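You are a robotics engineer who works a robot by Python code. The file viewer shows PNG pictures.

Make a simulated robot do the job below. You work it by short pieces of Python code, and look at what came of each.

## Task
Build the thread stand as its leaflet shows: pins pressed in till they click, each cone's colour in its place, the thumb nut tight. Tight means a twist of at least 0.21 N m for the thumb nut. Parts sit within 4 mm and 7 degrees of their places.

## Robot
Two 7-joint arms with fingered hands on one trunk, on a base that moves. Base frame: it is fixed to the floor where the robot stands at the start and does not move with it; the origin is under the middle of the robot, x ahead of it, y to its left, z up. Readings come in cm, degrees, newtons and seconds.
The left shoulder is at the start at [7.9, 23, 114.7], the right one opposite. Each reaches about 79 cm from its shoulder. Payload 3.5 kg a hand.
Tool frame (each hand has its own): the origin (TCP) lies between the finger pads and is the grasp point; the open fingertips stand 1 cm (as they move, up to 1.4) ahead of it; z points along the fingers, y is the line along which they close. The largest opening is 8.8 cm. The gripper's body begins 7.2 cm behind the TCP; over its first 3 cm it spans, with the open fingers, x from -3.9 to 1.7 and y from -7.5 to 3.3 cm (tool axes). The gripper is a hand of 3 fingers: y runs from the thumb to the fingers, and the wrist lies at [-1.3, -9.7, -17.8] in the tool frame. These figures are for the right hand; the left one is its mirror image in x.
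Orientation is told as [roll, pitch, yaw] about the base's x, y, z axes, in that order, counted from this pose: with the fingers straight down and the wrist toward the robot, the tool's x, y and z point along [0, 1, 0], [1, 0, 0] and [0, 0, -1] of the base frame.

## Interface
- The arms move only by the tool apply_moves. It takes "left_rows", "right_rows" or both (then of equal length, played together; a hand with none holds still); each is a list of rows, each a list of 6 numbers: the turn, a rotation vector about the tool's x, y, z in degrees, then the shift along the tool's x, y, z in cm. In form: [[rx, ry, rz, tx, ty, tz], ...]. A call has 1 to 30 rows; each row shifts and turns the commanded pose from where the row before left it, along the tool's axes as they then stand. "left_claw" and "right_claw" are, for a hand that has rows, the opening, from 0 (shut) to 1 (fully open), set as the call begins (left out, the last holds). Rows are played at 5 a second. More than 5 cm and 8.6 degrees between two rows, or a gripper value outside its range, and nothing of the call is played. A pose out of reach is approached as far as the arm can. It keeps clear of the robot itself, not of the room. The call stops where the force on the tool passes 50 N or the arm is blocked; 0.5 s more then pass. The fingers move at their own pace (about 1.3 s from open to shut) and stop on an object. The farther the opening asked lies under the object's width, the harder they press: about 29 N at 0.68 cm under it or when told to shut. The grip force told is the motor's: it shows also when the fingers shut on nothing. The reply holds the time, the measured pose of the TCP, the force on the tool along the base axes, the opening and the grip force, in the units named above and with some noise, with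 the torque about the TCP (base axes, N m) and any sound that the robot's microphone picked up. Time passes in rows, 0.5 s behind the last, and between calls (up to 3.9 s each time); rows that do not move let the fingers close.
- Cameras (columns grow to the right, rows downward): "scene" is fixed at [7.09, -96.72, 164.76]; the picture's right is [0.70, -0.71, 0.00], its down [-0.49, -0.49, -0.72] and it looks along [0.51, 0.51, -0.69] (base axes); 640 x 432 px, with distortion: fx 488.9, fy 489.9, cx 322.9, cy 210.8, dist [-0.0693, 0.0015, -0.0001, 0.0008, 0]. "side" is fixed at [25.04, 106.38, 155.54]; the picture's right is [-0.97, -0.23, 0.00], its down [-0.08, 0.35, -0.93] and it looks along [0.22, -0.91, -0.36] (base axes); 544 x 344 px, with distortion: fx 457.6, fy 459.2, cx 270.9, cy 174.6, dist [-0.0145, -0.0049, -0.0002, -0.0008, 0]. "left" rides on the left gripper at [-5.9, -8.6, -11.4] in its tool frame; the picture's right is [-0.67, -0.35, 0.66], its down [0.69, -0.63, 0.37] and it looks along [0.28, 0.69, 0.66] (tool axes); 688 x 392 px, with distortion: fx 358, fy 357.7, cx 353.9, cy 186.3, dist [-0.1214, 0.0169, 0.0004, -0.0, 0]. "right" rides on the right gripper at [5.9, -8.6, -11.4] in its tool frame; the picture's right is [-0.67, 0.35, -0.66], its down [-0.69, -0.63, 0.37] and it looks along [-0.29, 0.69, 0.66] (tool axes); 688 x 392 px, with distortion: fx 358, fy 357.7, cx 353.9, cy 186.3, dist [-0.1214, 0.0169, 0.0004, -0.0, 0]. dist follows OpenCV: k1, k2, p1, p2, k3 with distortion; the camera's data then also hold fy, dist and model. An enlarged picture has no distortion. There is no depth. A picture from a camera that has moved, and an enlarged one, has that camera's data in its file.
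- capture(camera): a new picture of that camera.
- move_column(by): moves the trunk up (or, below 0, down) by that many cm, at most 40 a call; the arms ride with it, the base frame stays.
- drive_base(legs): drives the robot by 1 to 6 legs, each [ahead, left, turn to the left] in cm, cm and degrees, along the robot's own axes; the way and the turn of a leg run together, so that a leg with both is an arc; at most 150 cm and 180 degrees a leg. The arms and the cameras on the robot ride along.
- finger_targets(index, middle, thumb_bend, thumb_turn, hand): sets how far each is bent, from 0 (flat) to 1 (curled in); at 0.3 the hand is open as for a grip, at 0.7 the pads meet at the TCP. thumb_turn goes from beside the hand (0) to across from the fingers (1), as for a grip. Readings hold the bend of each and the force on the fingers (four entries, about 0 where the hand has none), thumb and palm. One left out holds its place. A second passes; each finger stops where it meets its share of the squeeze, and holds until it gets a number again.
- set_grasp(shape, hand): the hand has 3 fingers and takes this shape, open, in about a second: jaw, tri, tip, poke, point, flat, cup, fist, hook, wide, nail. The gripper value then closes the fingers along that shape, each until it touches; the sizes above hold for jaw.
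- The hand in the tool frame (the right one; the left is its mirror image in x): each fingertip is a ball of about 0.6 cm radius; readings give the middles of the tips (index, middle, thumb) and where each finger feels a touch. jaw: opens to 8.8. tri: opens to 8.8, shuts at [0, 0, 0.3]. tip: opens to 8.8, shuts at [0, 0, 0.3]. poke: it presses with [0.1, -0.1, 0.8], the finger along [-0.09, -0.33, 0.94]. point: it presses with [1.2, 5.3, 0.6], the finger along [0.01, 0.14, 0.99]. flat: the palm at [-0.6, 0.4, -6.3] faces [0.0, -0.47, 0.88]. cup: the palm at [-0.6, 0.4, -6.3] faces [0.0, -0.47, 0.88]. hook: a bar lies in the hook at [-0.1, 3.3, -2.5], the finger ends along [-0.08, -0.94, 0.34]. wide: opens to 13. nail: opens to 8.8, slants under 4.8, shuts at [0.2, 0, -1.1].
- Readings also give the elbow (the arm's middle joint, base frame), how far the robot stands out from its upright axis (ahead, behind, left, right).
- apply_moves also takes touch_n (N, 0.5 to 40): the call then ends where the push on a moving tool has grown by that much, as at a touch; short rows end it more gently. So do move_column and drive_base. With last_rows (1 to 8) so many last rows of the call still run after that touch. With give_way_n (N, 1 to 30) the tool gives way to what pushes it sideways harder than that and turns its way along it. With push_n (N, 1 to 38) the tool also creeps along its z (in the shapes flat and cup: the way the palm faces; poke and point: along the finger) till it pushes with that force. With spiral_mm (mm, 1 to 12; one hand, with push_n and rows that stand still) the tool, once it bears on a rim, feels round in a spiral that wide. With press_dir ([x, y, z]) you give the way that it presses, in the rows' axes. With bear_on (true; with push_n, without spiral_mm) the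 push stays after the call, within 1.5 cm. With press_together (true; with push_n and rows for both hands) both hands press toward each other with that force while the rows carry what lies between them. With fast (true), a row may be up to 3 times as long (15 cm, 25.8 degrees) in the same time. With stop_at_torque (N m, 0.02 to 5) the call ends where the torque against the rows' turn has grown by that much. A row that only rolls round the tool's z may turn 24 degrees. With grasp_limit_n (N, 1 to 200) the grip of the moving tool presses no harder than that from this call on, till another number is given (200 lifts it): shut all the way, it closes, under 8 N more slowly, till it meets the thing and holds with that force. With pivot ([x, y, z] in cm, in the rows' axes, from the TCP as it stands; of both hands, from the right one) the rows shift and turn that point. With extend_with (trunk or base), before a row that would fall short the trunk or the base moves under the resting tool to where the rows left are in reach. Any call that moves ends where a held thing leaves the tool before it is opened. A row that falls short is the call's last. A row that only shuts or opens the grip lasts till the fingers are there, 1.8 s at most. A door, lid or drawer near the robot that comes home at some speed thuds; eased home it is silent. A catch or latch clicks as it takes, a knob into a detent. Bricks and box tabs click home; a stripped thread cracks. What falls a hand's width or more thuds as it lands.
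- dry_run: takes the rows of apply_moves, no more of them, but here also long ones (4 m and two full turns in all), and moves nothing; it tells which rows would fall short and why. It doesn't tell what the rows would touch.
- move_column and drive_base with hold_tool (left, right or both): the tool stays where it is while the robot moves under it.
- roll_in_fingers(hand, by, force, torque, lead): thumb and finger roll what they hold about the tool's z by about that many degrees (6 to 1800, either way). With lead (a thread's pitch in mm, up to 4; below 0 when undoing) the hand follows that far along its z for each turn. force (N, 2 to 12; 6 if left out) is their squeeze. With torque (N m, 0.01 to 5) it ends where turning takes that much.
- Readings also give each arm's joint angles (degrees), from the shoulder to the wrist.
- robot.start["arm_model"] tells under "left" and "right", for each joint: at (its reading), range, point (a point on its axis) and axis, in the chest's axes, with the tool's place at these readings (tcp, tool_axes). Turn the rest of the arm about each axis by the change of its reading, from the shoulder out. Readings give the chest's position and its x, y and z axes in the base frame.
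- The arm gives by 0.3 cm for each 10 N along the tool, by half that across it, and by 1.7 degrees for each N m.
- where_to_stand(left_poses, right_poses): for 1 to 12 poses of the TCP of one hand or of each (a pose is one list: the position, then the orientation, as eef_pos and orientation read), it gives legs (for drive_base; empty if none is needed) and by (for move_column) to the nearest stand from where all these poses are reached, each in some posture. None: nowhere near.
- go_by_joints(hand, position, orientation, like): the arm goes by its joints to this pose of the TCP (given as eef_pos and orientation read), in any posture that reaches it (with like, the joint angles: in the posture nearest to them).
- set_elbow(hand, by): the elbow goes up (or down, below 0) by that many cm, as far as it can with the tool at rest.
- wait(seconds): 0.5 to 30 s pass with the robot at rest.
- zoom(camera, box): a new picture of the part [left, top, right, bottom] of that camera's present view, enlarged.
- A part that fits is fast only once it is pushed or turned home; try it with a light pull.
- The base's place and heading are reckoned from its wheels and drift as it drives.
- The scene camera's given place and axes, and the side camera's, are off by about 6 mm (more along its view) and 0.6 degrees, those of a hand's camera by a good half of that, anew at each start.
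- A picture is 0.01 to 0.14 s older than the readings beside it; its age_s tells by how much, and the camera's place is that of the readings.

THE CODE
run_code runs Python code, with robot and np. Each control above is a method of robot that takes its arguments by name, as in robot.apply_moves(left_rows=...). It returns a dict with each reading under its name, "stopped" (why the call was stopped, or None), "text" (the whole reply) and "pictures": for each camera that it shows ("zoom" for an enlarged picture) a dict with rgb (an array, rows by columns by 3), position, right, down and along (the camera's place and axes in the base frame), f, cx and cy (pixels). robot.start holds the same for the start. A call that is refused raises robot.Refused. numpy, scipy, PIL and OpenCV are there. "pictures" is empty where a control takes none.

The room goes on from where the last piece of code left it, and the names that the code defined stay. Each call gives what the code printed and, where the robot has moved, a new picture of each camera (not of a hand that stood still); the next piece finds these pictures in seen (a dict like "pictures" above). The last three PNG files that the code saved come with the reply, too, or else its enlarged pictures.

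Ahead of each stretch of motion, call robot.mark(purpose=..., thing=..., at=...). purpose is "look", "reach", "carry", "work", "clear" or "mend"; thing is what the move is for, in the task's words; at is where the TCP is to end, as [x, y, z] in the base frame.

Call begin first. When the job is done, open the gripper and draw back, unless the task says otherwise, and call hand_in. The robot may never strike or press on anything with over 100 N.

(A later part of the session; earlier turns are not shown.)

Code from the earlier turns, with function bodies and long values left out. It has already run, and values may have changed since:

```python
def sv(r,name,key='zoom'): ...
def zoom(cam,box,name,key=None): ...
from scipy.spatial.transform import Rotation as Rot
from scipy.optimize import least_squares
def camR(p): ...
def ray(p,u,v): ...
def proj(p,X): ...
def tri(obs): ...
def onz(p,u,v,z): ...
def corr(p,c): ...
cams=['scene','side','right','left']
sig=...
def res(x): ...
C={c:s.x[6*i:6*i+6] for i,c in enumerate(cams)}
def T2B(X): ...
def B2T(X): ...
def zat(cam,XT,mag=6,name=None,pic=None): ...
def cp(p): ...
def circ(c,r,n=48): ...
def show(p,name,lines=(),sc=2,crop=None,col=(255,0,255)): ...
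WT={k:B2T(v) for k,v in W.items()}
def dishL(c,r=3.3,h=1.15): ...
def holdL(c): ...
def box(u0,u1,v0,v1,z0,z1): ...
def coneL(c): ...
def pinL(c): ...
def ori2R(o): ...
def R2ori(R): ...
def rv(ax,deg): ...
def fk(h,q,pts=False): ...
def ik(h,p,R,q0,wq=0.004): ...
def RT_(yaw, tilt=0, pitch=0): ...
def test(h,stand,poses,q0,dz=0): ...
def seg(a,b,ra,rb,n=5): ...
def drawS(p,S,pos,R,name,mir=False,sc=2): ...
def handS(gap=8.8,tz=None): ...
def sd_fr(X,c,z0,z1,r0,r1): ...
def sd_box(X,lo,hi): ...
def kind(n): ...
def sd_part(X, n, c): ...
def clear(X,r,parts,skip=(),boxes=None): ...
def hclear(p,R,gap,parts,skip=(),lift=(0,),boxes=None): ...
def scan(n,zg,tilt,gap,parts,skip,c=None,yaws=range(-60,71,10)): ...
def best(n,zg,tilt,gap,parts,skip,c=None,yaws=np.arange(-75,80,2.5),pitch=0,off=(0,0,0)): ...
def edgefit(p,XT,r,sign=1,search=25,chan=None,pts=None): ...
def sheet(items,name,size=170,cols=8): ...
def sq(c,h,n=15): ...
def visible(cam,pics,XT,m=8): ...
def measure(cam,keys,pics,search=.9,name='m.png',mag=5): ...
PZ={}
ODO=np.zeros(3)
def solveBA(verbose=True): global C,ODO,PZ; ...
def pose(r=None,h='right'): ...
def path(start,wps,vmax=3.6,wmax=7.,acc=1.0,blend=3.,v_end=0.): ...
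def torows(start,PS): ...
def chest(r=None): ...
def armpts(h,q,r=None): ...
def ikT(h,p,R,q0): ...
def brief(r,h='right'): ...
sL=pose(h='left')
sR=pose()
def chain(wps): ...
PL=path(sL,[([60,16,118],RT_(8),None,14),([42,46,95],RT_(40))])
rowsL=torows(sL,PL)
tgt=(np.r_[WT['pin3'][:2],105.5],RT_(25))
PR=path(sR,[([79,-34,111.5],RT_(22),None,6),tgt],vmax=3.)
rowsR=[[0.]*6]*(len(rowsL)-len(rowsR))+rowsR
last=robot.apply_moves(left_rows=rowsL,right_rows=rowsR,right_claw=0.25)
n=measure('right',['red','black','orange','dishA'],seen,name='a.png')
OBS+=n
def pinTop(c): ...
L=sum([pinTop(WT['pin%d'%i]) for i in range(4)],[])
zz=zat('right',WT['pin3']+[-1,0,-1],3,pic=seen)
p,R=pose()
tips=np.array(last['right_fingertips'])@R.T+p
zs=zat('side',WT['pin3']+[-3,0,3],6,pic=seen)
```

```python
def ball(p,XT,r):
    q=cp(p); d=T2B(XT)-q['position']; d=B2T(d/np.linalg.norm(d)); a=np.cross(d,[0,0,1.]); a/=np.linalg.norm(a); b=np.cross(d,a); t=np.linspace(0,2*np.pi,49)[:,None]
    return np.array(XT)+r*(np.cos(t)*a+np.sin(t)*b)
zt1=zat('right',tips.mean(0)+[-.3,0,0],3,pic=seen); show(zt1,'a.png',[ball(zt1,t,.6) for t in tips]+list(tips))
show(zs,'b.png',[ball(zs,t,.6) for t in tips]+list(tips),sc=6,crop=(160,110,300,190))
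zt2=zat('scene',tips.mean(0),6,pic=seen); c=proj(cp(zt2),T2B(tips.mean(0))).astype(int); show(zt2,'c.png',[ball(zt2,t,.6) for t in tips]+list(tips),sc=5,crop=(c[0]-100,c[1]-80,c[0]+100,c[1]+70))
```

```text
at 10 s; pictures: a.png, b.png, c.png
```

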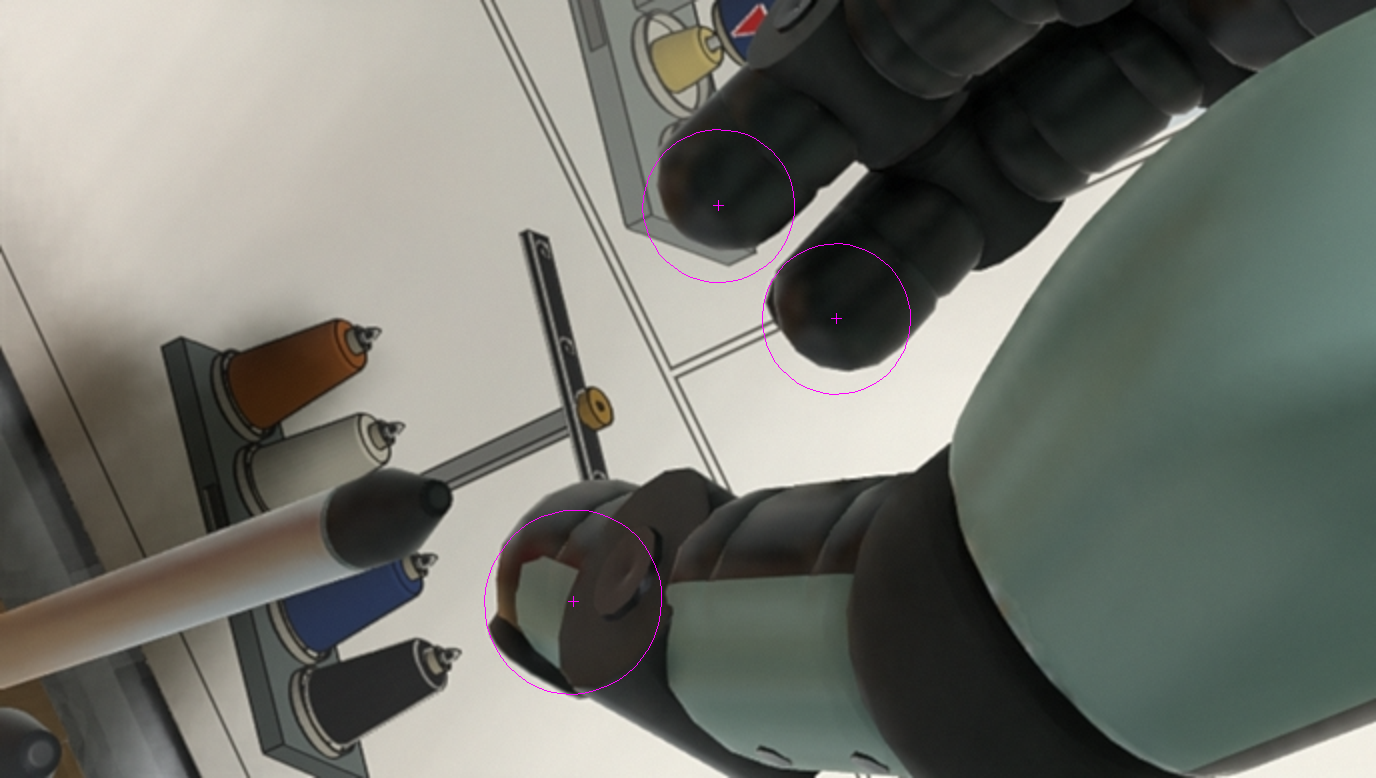

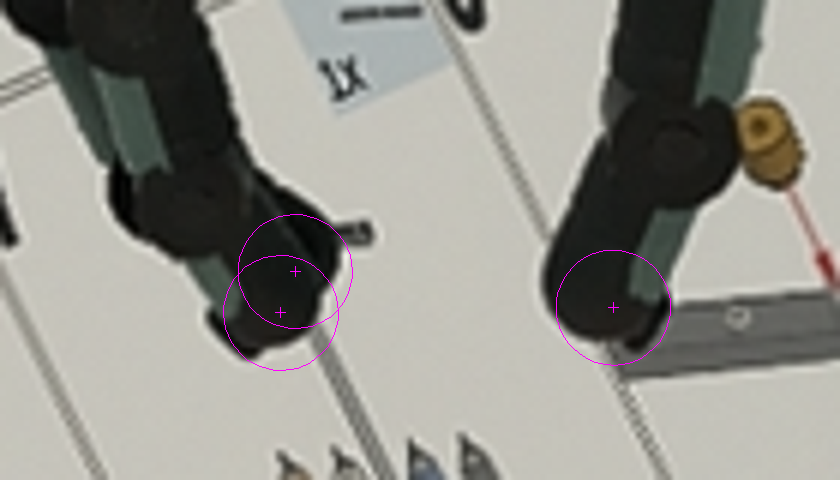

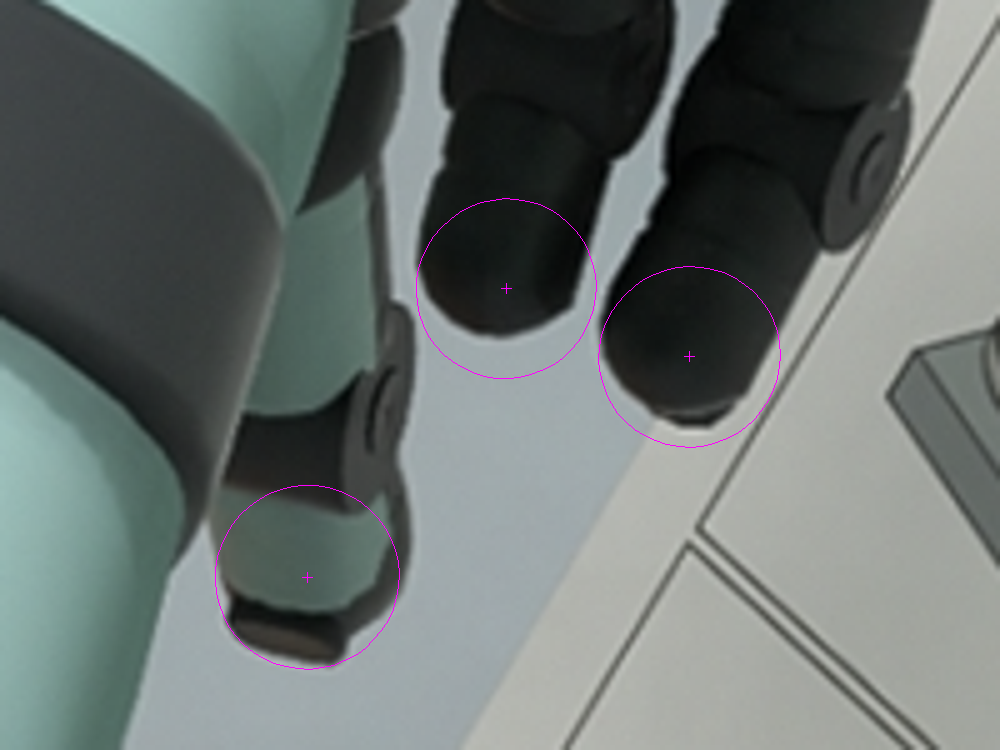

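```python
PRI={}
def strip(p): return {a:b for a,b in p.items() if a!='rgb'}
def unsc(x,y,sc,crop=(0,0)): return np.array([(x+.5)/sc-.5+crop[0],(y+.5)/sc-.5+crop[1]])
for k,t in zip(['tipI','tipM','tipT'],tips): WT[k]=t.copy(); PRI[k]=(t+[0,0,.08],np.array([.04,.04,.1]))
cr=(c[0]-100,c[1]-80)
for k,pp,uv_,sg2 in [('tipI',zt1,unsc(728,179,2),2),('tipM',zt1,unsc(843,300,2),2),('tipT',zs,unsc(596,291,6,(160,110)),.8),('tipI',zs,unsc(270,296,6,(160,110)),.8),('tipI',zt2,unsc(502,255,5,cr),1),('tipM',zt2,unsc(685,333,5,cr),1),
   ('pin3',zt1,unsc(434,496,2),1),('pin2',zt1,unsc(39,750,2),1)]:
    OBS.append(dict(k=k,cam=pp['cam'],p=strip(pp),uv=uv_,ep=1,pid=5,sig=sg2))
def solveBA(verbose=False):
    global C,ODO,PZ
    keys=sorted({o['k'] for o in OBS}); pids=sorted({o['pid'] for o in OBS if o['cam'] in('left','right')})
    ki={k:i for i,k in enumerate(keys)}; pi={k:i for i,k in enumerate(pids)}; n0=27; n1=n0+6*len(pids)
    x0=np.r_[np.concatenate([C[c] for c in cams]),ODO,np.concatenate([PZ.get(k,np.zeros(6)) for k in pids]),np.concatenate([T2B(WT[k]) for k in keys])]
    Rc=np.array([camR(o['p']) for o in OBS]); Pc=np.array([o['p']['position'] for o in OBS]); ff=np.array([o['p']['f'] for o in OBS]); cc=np.array([[o['p']['cx'],o['p']['cy']] for o in OBS])
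    uv=np.array([o['uv'] for o in OBS]); sg_=np.array([o['sig'] for o in OBS]); ci=np.array([cams.index(o['cam']) for o in OBS]); hand=ci>=2
    pidx=np.array([pi.get(o['pid'],0) for o in OBS]); e0=np.array([o['ep']==0 for o in OBS])&hand; kx=np.array([ki[o['k']] for o in OBS]); intool=np.array([o['k'].startswith('tip') for o in OBS])
    SG=np.array([sig[c] for c in cams]); SG[:2]*=1.3
    groups=[['b0','b1','b2','b3'],['dishA','dishB','dishC','dishD'],['h0','h1','h2','h3'],['blue','red','white','orange','black','green'],['eye0','eye1','eye2','eye3']]
    def f(x):
        Cc=x[:24].reshape(4,6); od=x[24:27]; PP=x[n0:n1].reshape(-1,6); X=x[n1:].reshape(-1,3); Xo=X[kx].copy()
        Xo[e0]=(Xo[e0]-[60,-40,0])@rv([0,0,1],od[2]).T+[60+od[0],-40+od[1],0]
        cs=Cc[ci]+PP[pidx]*(hand&~intool)[:,None]
        c=np.einsum('ni,nij->nj',Xo-Pc,Rc)-cs[:,:3]; c=Rot.from_rotvec(np.radians(cs[:,3:])).inv().apply(c)
        e=(c[:,:2]/c[:,2:]*ff[:,None]+cc-uv)/sg_[:,None]
        lv=np.concatenate([(lambda z:(z-z.mean())/.03)(X[[ki[k] for k in g if k in ki],2]) for g in groups])
        pr=np.concatenate([(B2T(X[ki[k]])-a)/b for k,(a,b) in PRI.items() if k in ki])
        return np.r_[e.ravel(),(Cc/SG).ravel(),od/[.6,.6,.6],(PP/[.04,.04,.04,.08,.08,.08]).ravel(),lv,pr]
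    s=least_squares(f,x0,loss='soft_l1',f_scale=2); x=s.x
    C={c:x[6*i:6*i+6] for i,c in enumerate(cams)}; ODO=x[24:27]; PZ={k:x[n0+6*i:n0+6*i+6] for k,i in pi.items()}
    sd=np.sqrt(np.diag(np.linalg.inv(s.jac.T@s.jac)))
    for k,i in ki.items():
        new=B2T(x[n1+3*i:n1+3*i+3])
        if verbose is True or (verbose and k in verbose): print(k,new,'moved',new-WT[k],'sd',sd[n1+3*i:n1+3*i+3])
        WT[k]=new
    e=s.fun[:2*len(OBS)].reshape(-1,2); print('rms %.2f'%np.sqrt((e**2).mean()),'worst',[(OBS[i]['k'],OBS[i]['cam'],OBS[i]['pid'],np.round(np.linalg.norm(e[i]),1).item()) for i in np.argsort(-np.linalg.norm(e,axis=1))[:4]])
    print('right cam',C['right'],'sd',sd[12:18],'last pose',PZ[max(PZ)])
solveBA(['pin0','pin1','pin2','pin3','b0','b1','b2','b3','dishA','tipI','tipM','tipT'])
```

```text
b0 [ 70.21 -43.71  88.32] moved [-0.08 -0.12 -0.12] sd [0.07 0.06 0.1 ]
b1 [ 70.22 -50.91  88.32] moved [-0.09 -0.13 -0.12] sd [0.07 0.07 0.09]
b2 [ 70.24 -60.92  88.33] moved [-0.1  -0.14 -0.12] sd [0.08 0.09 0.1 ]
b3 [ 70.25 -68.1   88.32] moved [-0.11 -0.16 -0.13] sd [0.09 0.1  0.1 ]
dishA [ 72.35 -22.54  87.24] moved [-0.07 -0.12 -0.11] sd [0.05 0.05 0.09]
pin0 [ 70.06 -32.35 101.91] moved [-0.07 -0.1  -0.09] sd [0.07 0.06 0.08]
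pin1 [ 74.02 -32.39 101.91] moved [-0.06 -0.1  -0.1 ] sd [0.07 0.06 0.09]
pin2 [ 78.07 -32.25 101.85] moved [-0.05 -0.03 -0.14] sd [0.05 0.04 0.08]
pin3 [ 82.01 -32.24 101.87] moved [-0.05 -0.06 -0.13] sd [0.06 0.05 0.09]
tipI [ 83.2  -30.89 105.53] moved [-0.    0.01  0.1 ] sd [0.03 0.03 0.06]
tipM [ 83.78 -32.18 105.51] moved [-0.01 -0.02  0.04] sd [0.03 0.03 0.07]
tipT [ 80.28 -32.73 105.52] moved [0.02 0.01 0.1 ] sd [0.04 0.04 0.07]
rms 0.44 worst [('white', 'scene', 0, 2.4), ('h2', 'left', -2, 2.0), ('pin3', 'side', 0, 1.8), ('pin2', 'right', -1, 1.7)]
right cam [-0.29  0.1   0.09 -0.19 -0.06 -0.47] sd [0.06 0.06 0.09 0.14 0.11 0.11] last pose [ 0.01  0.   -0.    0.01  0.02  0.05]
at 10 s; pictures: none, as the robot has not moved
```

```python
def go(wps,claw=None,still=0,quiet=False,start=None,pk={},**kw):
    global last
    s=start or pose(); PS=path(s,wps,**pk); rows=torows(s,PS)+[[0.]*6]*still
    assert len(rows)<=30,len(rows)
    if claw is not None: kw['right_claw']=float(claw)
    last=robot.apply_moves(right_rows=rows,**kw); p,R=pose()
    print('rows',len(rows),'miss',p-PS[-1][0],np.degrees(Rot.from_matrix(R@PS[-1][1].T).as_rotvec()).round(1))
    if not quiet: brief(last)
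    return last
def grip(c,n=1,**kw):
    global last
    last=robot.apply_moves(right_rows=[[0.]*6]*n,right_claw=float(c),**kw); brief(last); return last
def brief(r,h='right'):
    p,R=pose(r,h); print('t',r['clock'],'stop',r['stopped'],'| T',p,'ori',R2ori(R).round(1),'F',B2T(r[h+'_force']).round(1),'M',B2T(r[h+'_moment']),'gap',r[h+'_finger_gap'],'grip',r[h+'_finger_force'],'\n   tips',r[h+'_fingertips'],'ff',r[h+'_finger forces'],'\n   q',r[h+'_joint angles'],'elbow',B2T(r[h+'_elbow']).round(0),'chest z',r['chest position'][2])
    known=('left_','right_','clock','trunk travel','robot x','stands out','chest','left joints allow','right joints allow')
    for l in r['text'].split('\n'):
        if not l.startswith(known): print('   >>',l)
PINOFF=np.array([-.175,.12,0]); R=RT_(25); g=np.array([82.0,-32.28,99.5])-R@PINOFF
go([(np.r_[g[:2],103.5],R,1.6,1),(g,R,1.6)])
```

```text
rows 6 miss [0.04 0.12 0.15] [-0.  -0.1  0. ]
t 11.3 stop None | T [ 81.86 -32.05  99.65] ori [-0.1 -0.1 25. ] F [ 0.3 -0.8  0.1] M [-0.01 -0.   -0.01] gap 2.08 grip 0.1 
   tips [[0.52, 1.71, 0.31], [-0.87, 1.71, 0.28], [0.1, -1.74, 0.32]] ff [0.1, 0.0, 0.0, 0.1, 0.0, 0.0] 
   q [67.2, 51.9, -28.0, 87.3, 92.2, -95.6, 40.8] elbow [ 51. -51. 106.] chest z 112.24
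at 11 s; pictures: scene, right, side
```

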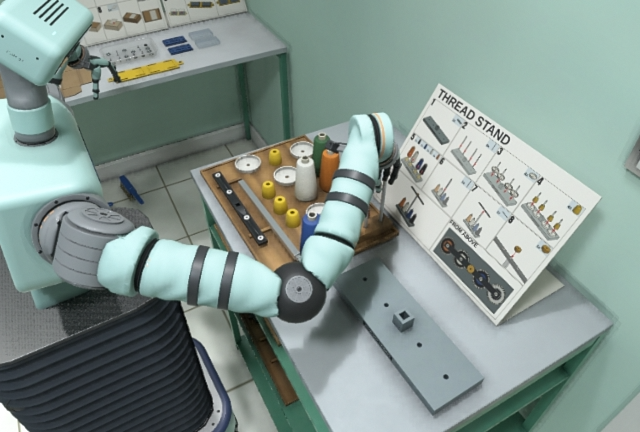

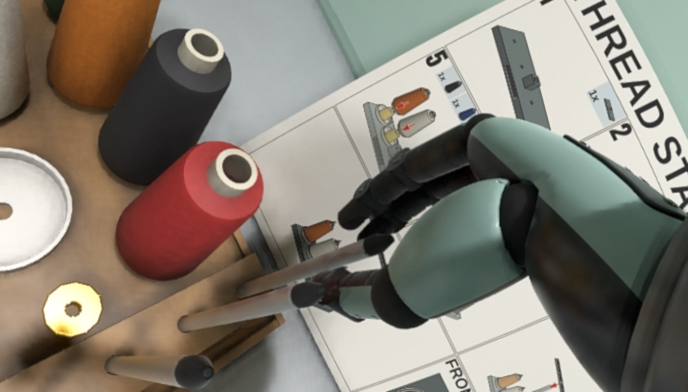

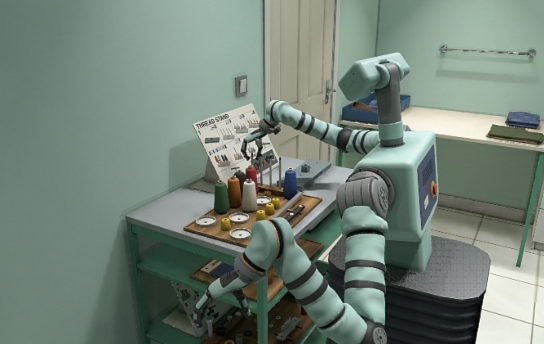

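```python
grip(0)
cur=lambda: {c:robot.capture(camera=c)['pictures'][c] for c in ['right','scene','side']}
seen2=cur(); p,R=pose()
def rodL(a,b,r,pic):
    a=np.array(a,float);b=np.array(b,float); q=cp(pic); v=B2T(T2B((a+b)/2)-q['position']); n=np.cross(b-a,v); n/=np.linalg.norm(n); return [np.array([a+n*r,b+n*r]),np.array([a-n*r,b-n*r])]
zz=zat('right',[82,-32.3,97],2.5,pic=seen2); show(zz,'a.png',rodL([82,-32.28,89],[82,-32.28,101.87],.4,zz))
zs=zat('side',[80,-32.3,97],6,pic=seen2); show(zs,'b.png',rodL([82,-32.28,89],[82,-32.28,101.87],.4,zs))
```

```text
t 13.0 stop None | T [ 81.85 -32.06  99.64] ori [-0.1  0.  25. ] F [-0.1  1.   0.2] M [-0.02 -0.04  0.01] gap 0.0 grip 21.8 
   tips [[0.43, -0.09, 0.17], [-1.03, 0.1, 0.15], [-0.15, 0.11, -0.11]] ff [0.7, 0.6, 0.1, 0.0, 0.0, 0.1] 
   q [67.2, 51.9, -28.0, 87.3, 92.2, -95.6, 40.9] elbow [ 51. -51. 106.] chest z 112.24
at 14 s; pictures: scene, right, side, a.png, b.png
```

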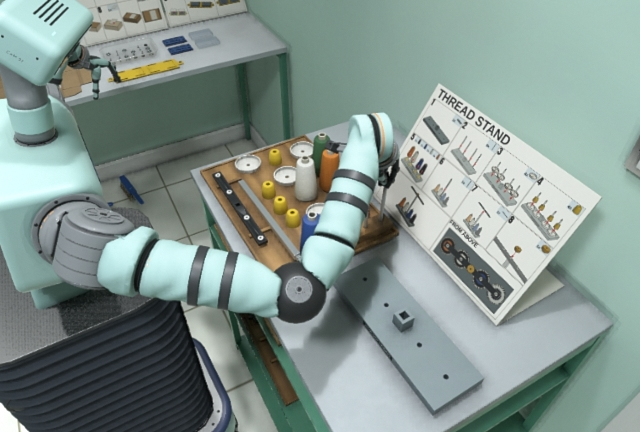

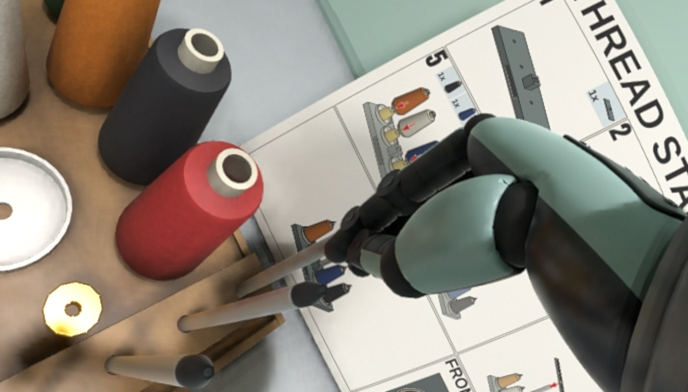

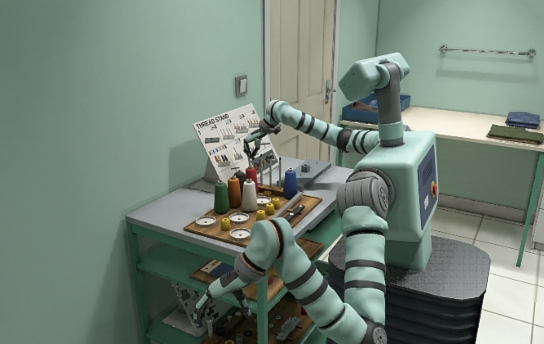

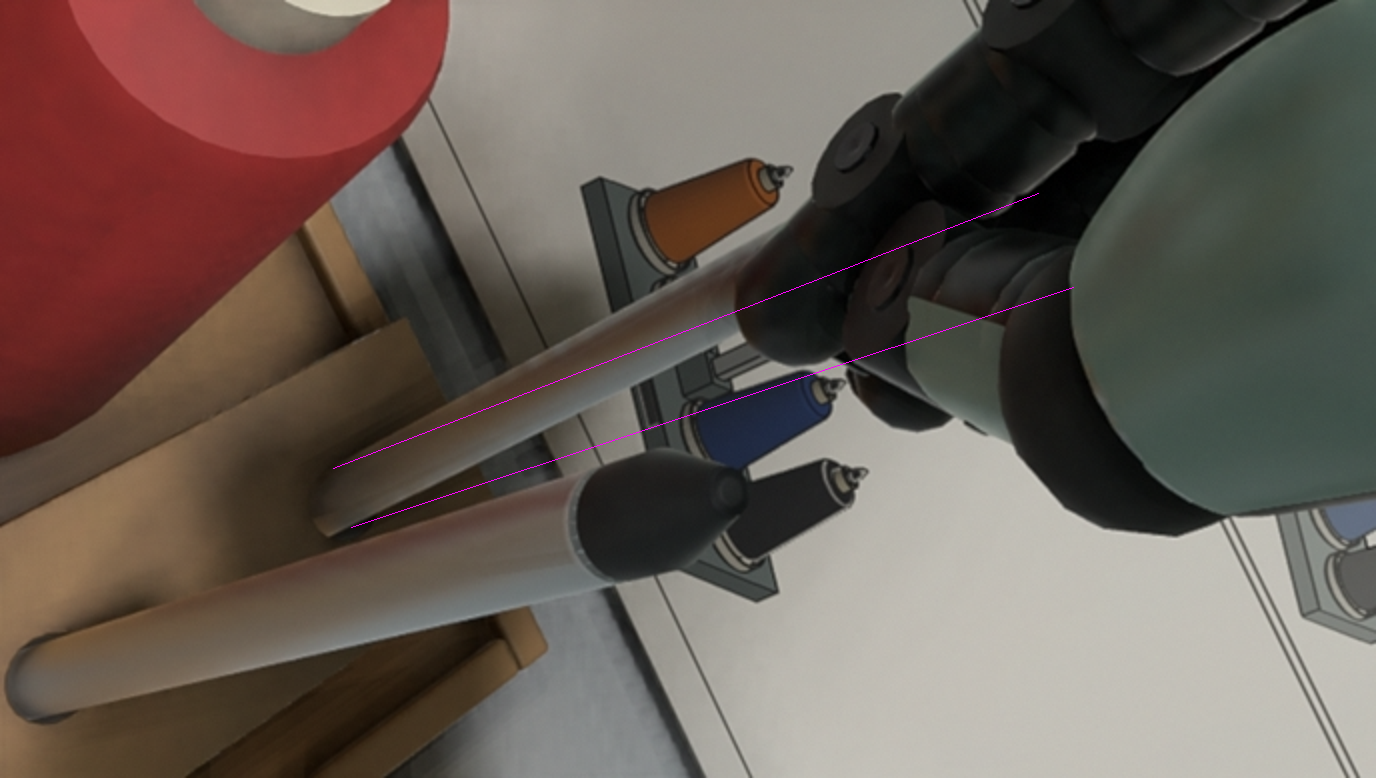

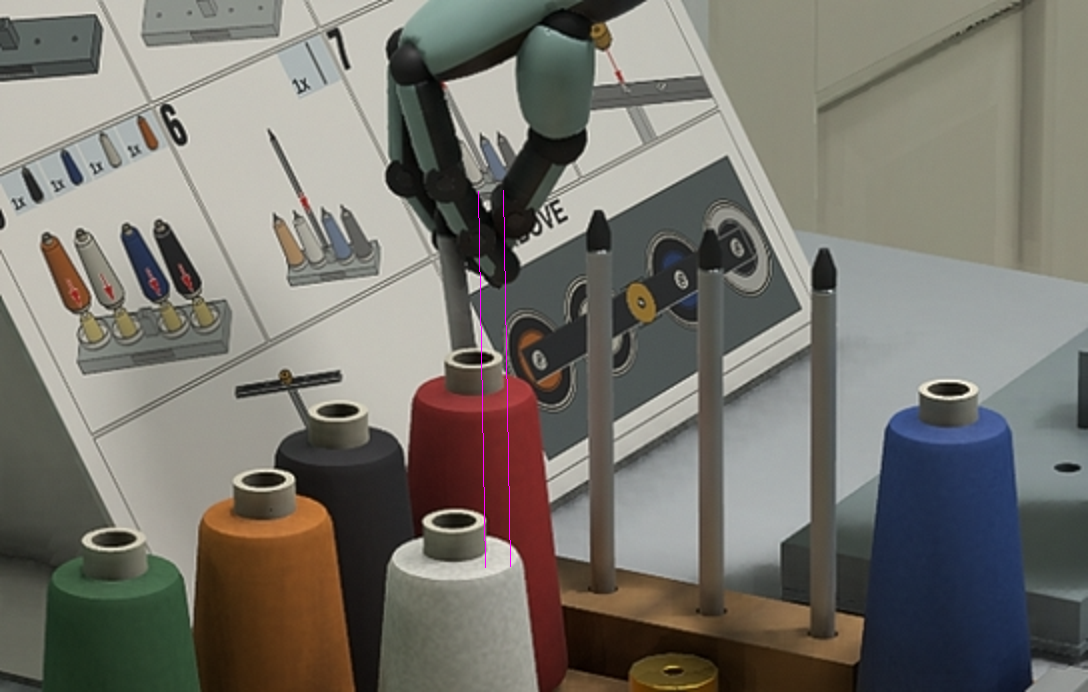

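```python
z_=zat('scene',[82,-32.3,99],6,pic=seen2); show(z_,'a.png',rodL([82,-32.28,89],[82,-32.28,101.87],.4,z_))
show(zs,'b.png',[],sc=5,crop=(170,0,330,200))
print(last['text'])
```

```text
clock: 13.0
left_eef_pos: [52.51, 33.96, 95.18]
left_orientation: [-0.5, -0.1, 24.8]
left_force: [0.0, 0.2, 0.2]
left_mean force: [0.12, 0.11, 0.07]
left_moment: [0.0, -0.01, 0.0]
left_finger_gap: 8.78
left_finger_force: 0.1
left_shape: jaw
left_bend: [0.3, 0.3, 0.3, 0.97]
left_finger forces: [0.0, 0.0, 0.0, 0.0, 0.1, 0.1]
left_fingertips: [[-0.5, 4.94, 0.24], [0.88, 4.99, 0.29], [-0.01, -4.86, 0.12]]
left_joint angles: [-12.4, 38.4, 67.8, 132.6, 101.1, -135.9, 68.2]
left_elbow: [23.96, 29.08, 91.15]
right_eef_pos: [70.81, -52.09, 99.64]
right_orientation: [-0.1, 0.0, 10.1]
right_force: [0.2, 1.0, 0.2]
right_mean force: [0.14, -0.15, -0.05]
right_moment: [-0.03, -0.03, 0.01]
right_finger_gap: 0.0
right_finger_force: 21.8
right_shape: jaw
right_bend: [0.72, 0.72, 0.76, 1.0]
right_finger forces: [0.7, 0.6, 0.1, 0.0, 0.0, 0.1]
right_fingertips: [[0.43, -0.09, 0.17], [-1.03, 0.1, 0.15], [-0.15, 0.11, -0.11]]
right_touch: [[0.13, 1.2, -1.37], [-0.6, 1.54, -0.69], -]
right_joint angles: [67.2, 51.9, -28.0, 87.3, 92.2, -95.6, 40.9]
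right_elbow: [36.14, -62.67, 105.91]
right joints allow a turn about the tool's z of: [130.0, -80.0]
trunk travel left (down, up): [-20.0, 25.5]
robot x, y, heading: [15.55, -14.57, -14.3]
stands out: [66.9, 26.3, 61.8, 49.0]
chest position: [17.89, -15.59, 112.24]
chest axes: [[0.954, -0.2448, -0.1733], [0.2485, 0.9686, -0.0006], [0.168, -0.0425, 0.9849]]
at 14 s; pictures: a.png, b.png
```

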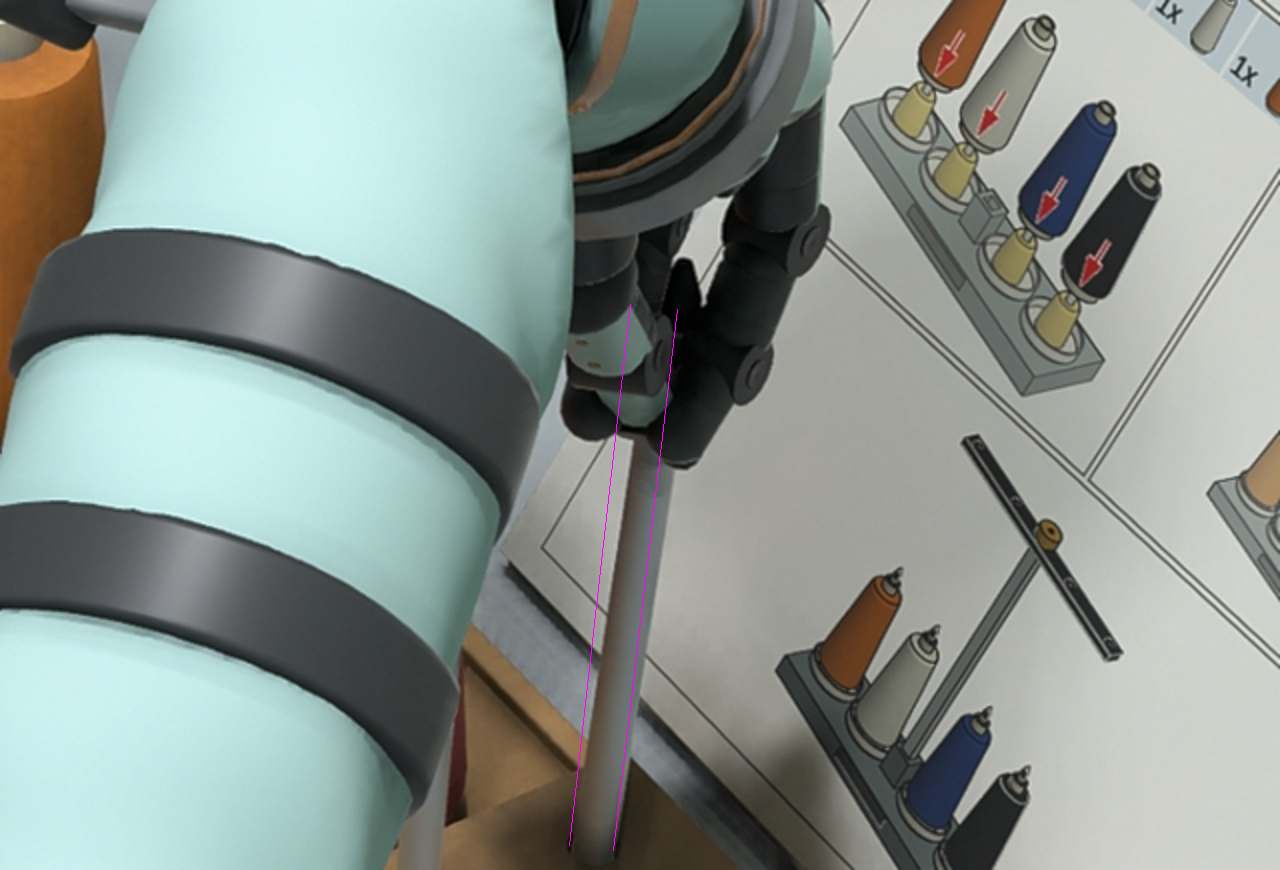

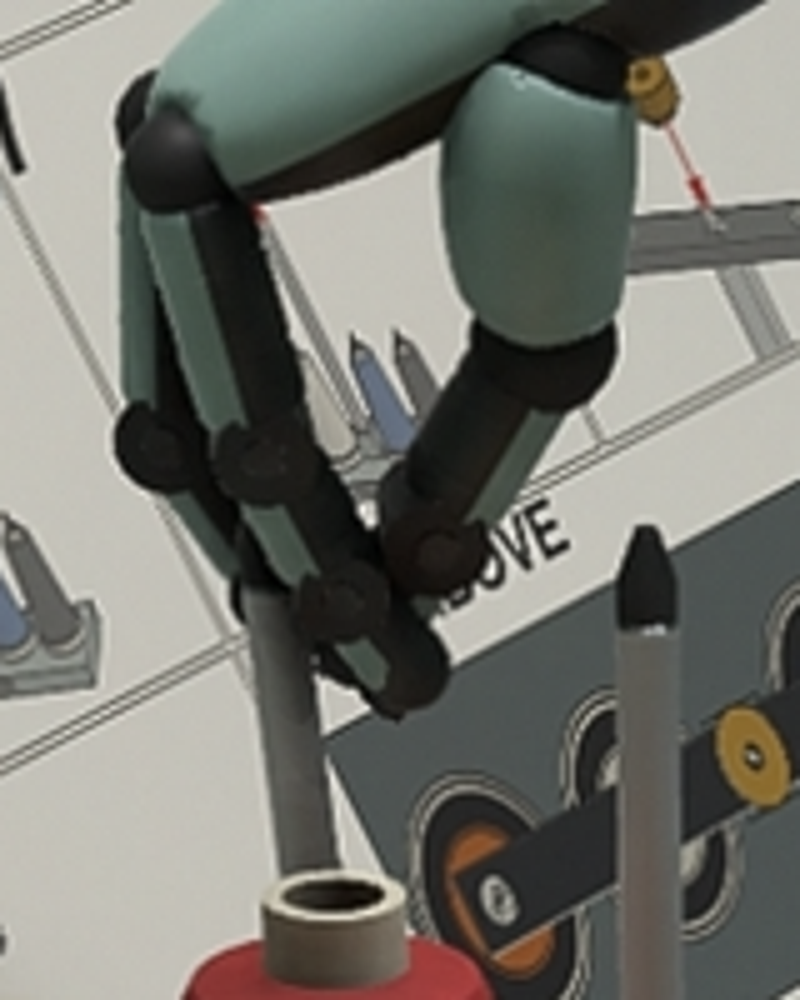

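```python
p,R=pose()
robot.mark(purpose='mend',thing='pin',at=list(T2B(p+[0,0,4])))
go([(p+R@[0,-1.0,-1.0],R,.7,.5),(p+R@[0,-.8,-4.0],R,1.2)])
seen2=cur()
zz=zat('right',[82,-32.3,98],2.5,pic=seen2); show(zz,'a.png',rodL([82,-32.28,89],[82,-32.28,101.87],.4,zz))
zs=zat('side',[80,-32.3,97],6,pic=seen2); show(zs,'b.png',rodL([82,-32.28,89],[82,-32.28,101.87],.4,zs))
```

```text
rows 6 miss [-0.07  0.02  0.11] [ 0.1  0.  -0. ]
t 15.2 stop None | T [ 81.05 -32.38 103.75] ori [ 0.  0. 25.] F [ 0.5  0.3 -0.4] M [0.01 0.02 0.02] gap 0.0 grip 29.3 
   tips [[0.46, -0.54, 0.07], [-0.95, 0.07, 0.21], [-0.08, 0.61, -0.19]] ff [0.0, 0.0, 0.0, 0.0, 0.0, 0.0] 
   q [71.5, 54.5, -28.1, 88.1, 97.9, -100.2, 44.1] elbow [ 51. -52. 108.] chest z 112.24
at 15 s; pictures: scene, right, side, a.png, b.png
```

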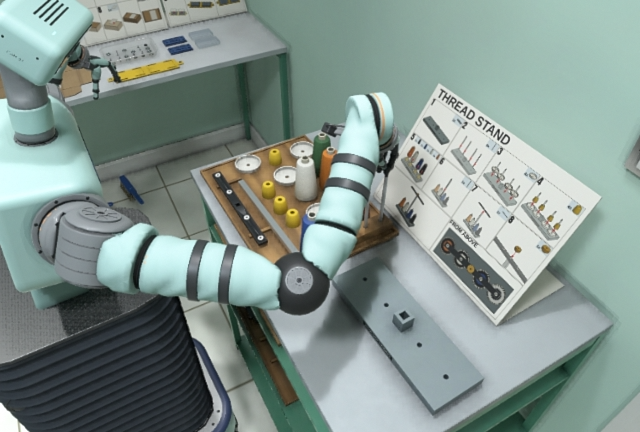

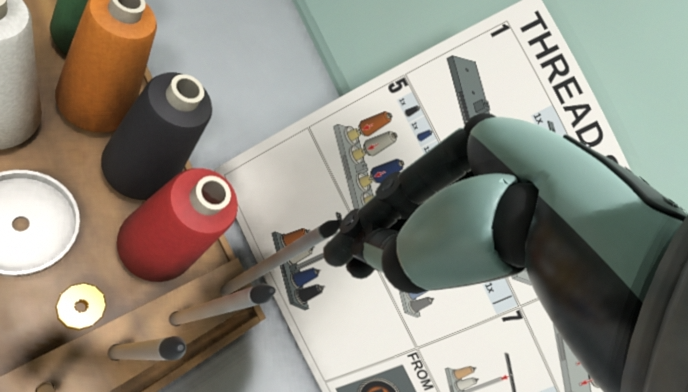

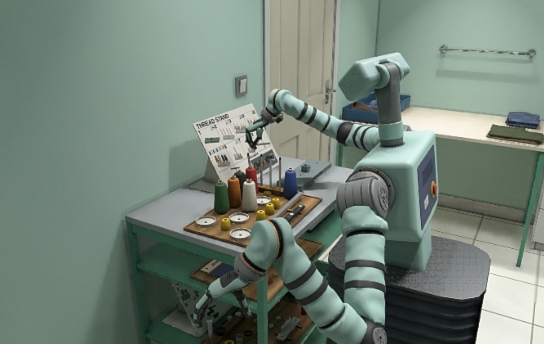

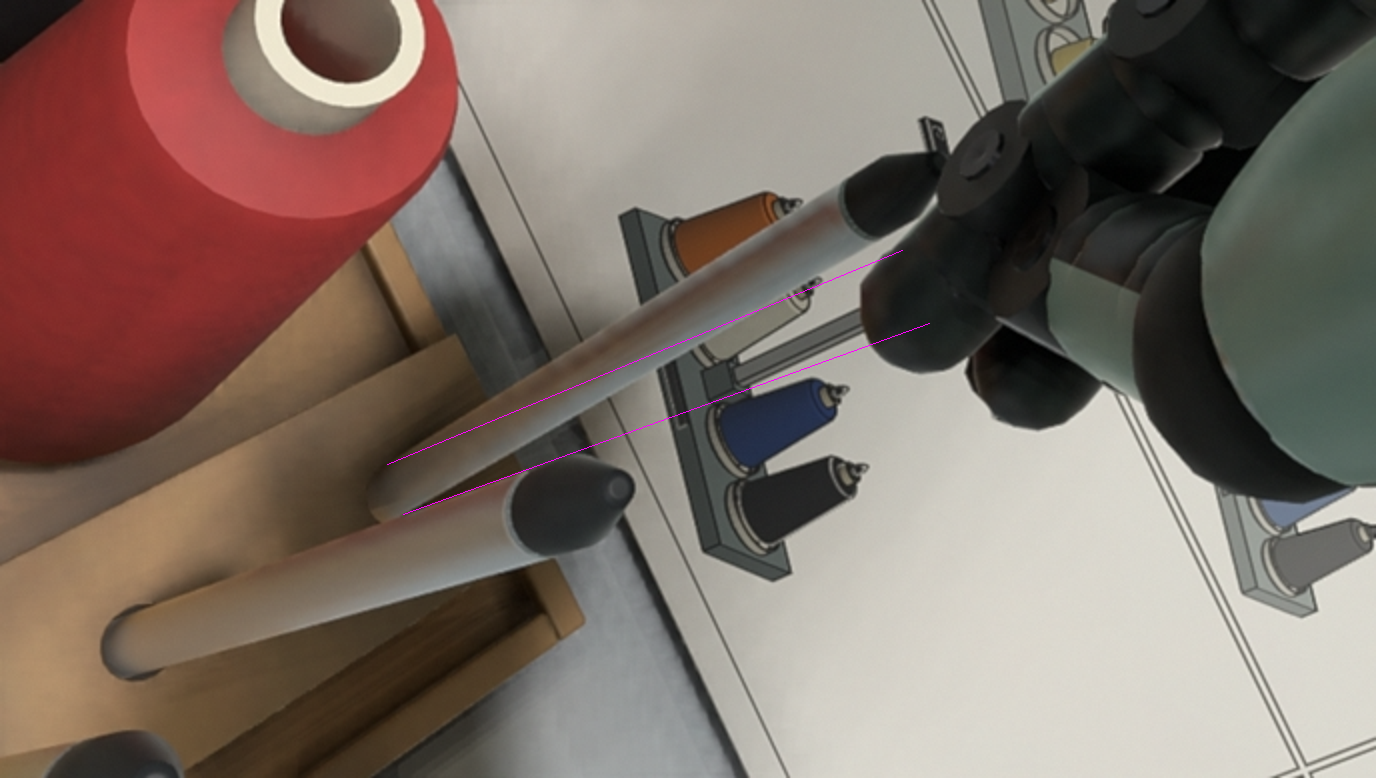

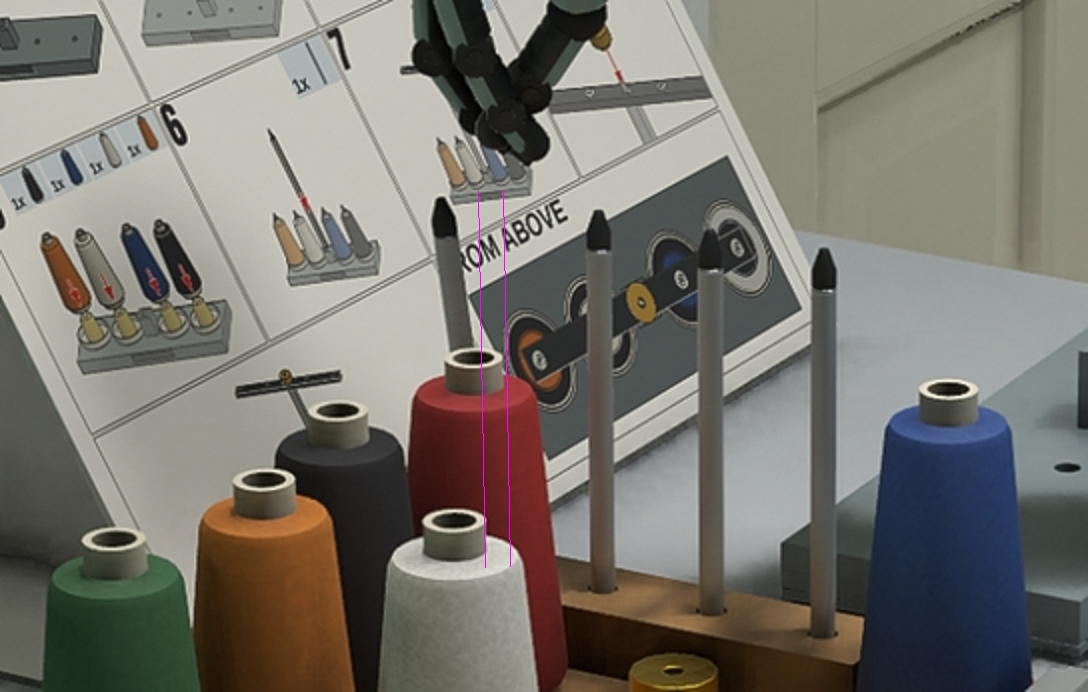

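```python
X,e=tri([(cp(zz),*unsc(930,166,2)),(cp(zs),*unsc(442,199,2))]); print('tip',B2T(X),e)
X2,e=tri([(cp(zz),*unsc(868,203,2)),(cp(zs),*unsc(445,234,2))]); print('collar',B2T(X2),e)
last=robot.set_grasp(shape='tip',hand='right'); brief(last); print(last['right_bend'])
seen2=cur(); zs2=zat('side',[80,-32.3,106],6,pic=seen2); show(zs2,'a.png')
```

```text
tip [ 83.18 -31.27 101.69] [0.04 0.04]
collar [ 83.16 -31.36 100.51] [0.02 0.02]
t 16.1 stop None | T [ 81.05 -32.38 103.74] ori [-0.  -0.1 25. ] F [ 0.1 -0.6 -0.1] M [ 0.02  0.01 -0.04] gap 7.92 grip 0.1 
   tips [[0.09, 4.41, 0.39], [-0.64, -0.38, -3.84], [-0.03, -4.41, 0.31]] ff [0.0, 0.0, 0.1, 0.0, 0.0, 0.0] 
   q [71.4, 54.5, -28.1, 88.1, 97.9, -100.2, 44.1] elbow [ 51. -52. 108.] chest z 112.24
[0.34, 0.92, 0.32, 0.99]
at 16 s; pictures: scene, right, side, a.png
```

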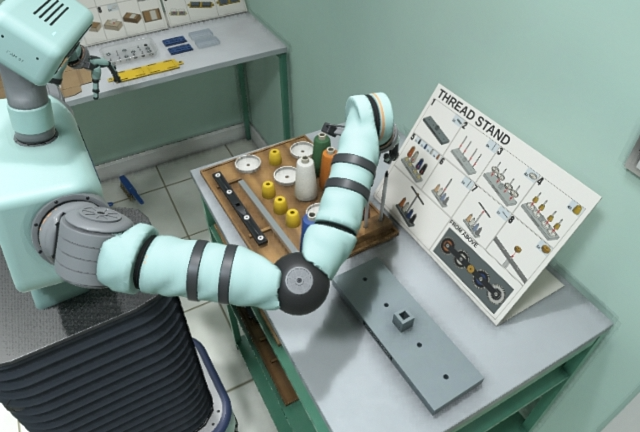

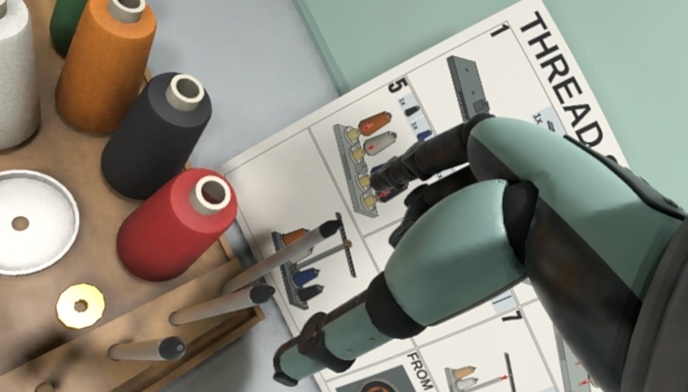

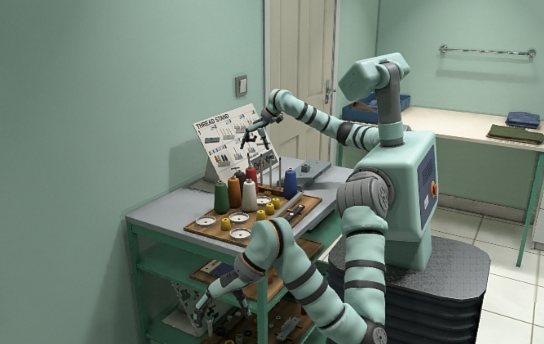

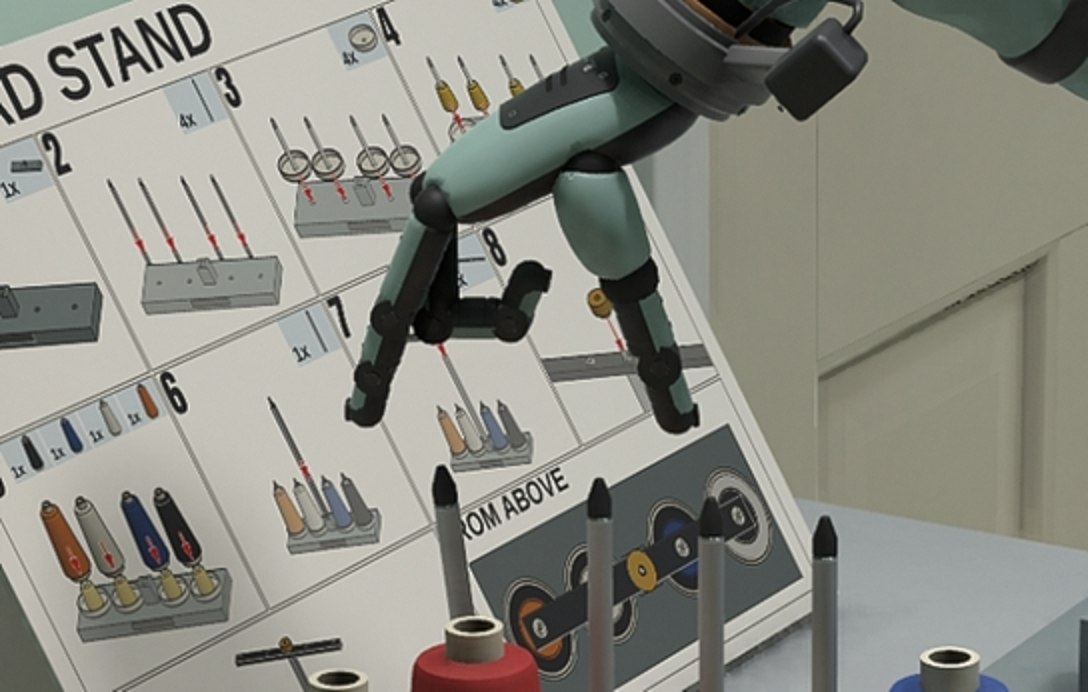

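```python
def align(a,b):
    a=np.array(a,float)/np.linalg.norm(a); b=np.array(b,float)/np.linalg.norm(b); c=np.cross(a,b); s=np.linalg.norm(c)
    return np.eye(3) if s<1e-9 else Rot.from_rotvec(c/s*np.arctan2(s,a@b)).as_matrix()
top=np.array([83.22,-31.27,101.72]); ax=top-[82.03,-32.24,89]; ax/=np.linalg.norm(ax); R=align([0,0,1],ax)@RT_(25)
g=top-ax*2.0-R@[0.03,0,.3]
robot.mark(purpose='mend',thing='pin',at=list(T2B(g)))
go([(g+ax*3.3,R,.8,.8),(g,R,.9)],claw=0.28)
seen2=cur(); p,R=pose(); print('pin in tool',R.T@(top-ax*2-p))
zz=zat('right',top-ax*2,3,pic=seen2); show(zz,'a.png',rodL(top-ax*10,top,.4,zz))
```

```text
rows 9 miss [ 0.04  0.02 -0.06] [-0.1  0.1  0. ]
t 18.7 stop None | T [ 83.11 -31.41  99.97] ori [-1.7  6.8 24.9] F [-0.1 -0.2  0.1] M [-0.02 -0.01  0.03] gap 2.26 grip 0.1 
   tips [[0.06, 1.85, 0.37], [-0.72, -0.35, -3.91], [-0.03, -1.88, 0.2]] ff [0.0, 0.1, 0.0, 0.0, 0.0, 0.0] 
   q [75.1, 48.5, -33.6, 77.8, 96.0, -102.3, 41.4] elbow [ 53. -49. 108.] chest z 112.24
pin in tool [ 0.03 -0.05  0.24]
at 19 s; pictures: scene, right, side, a.png
```

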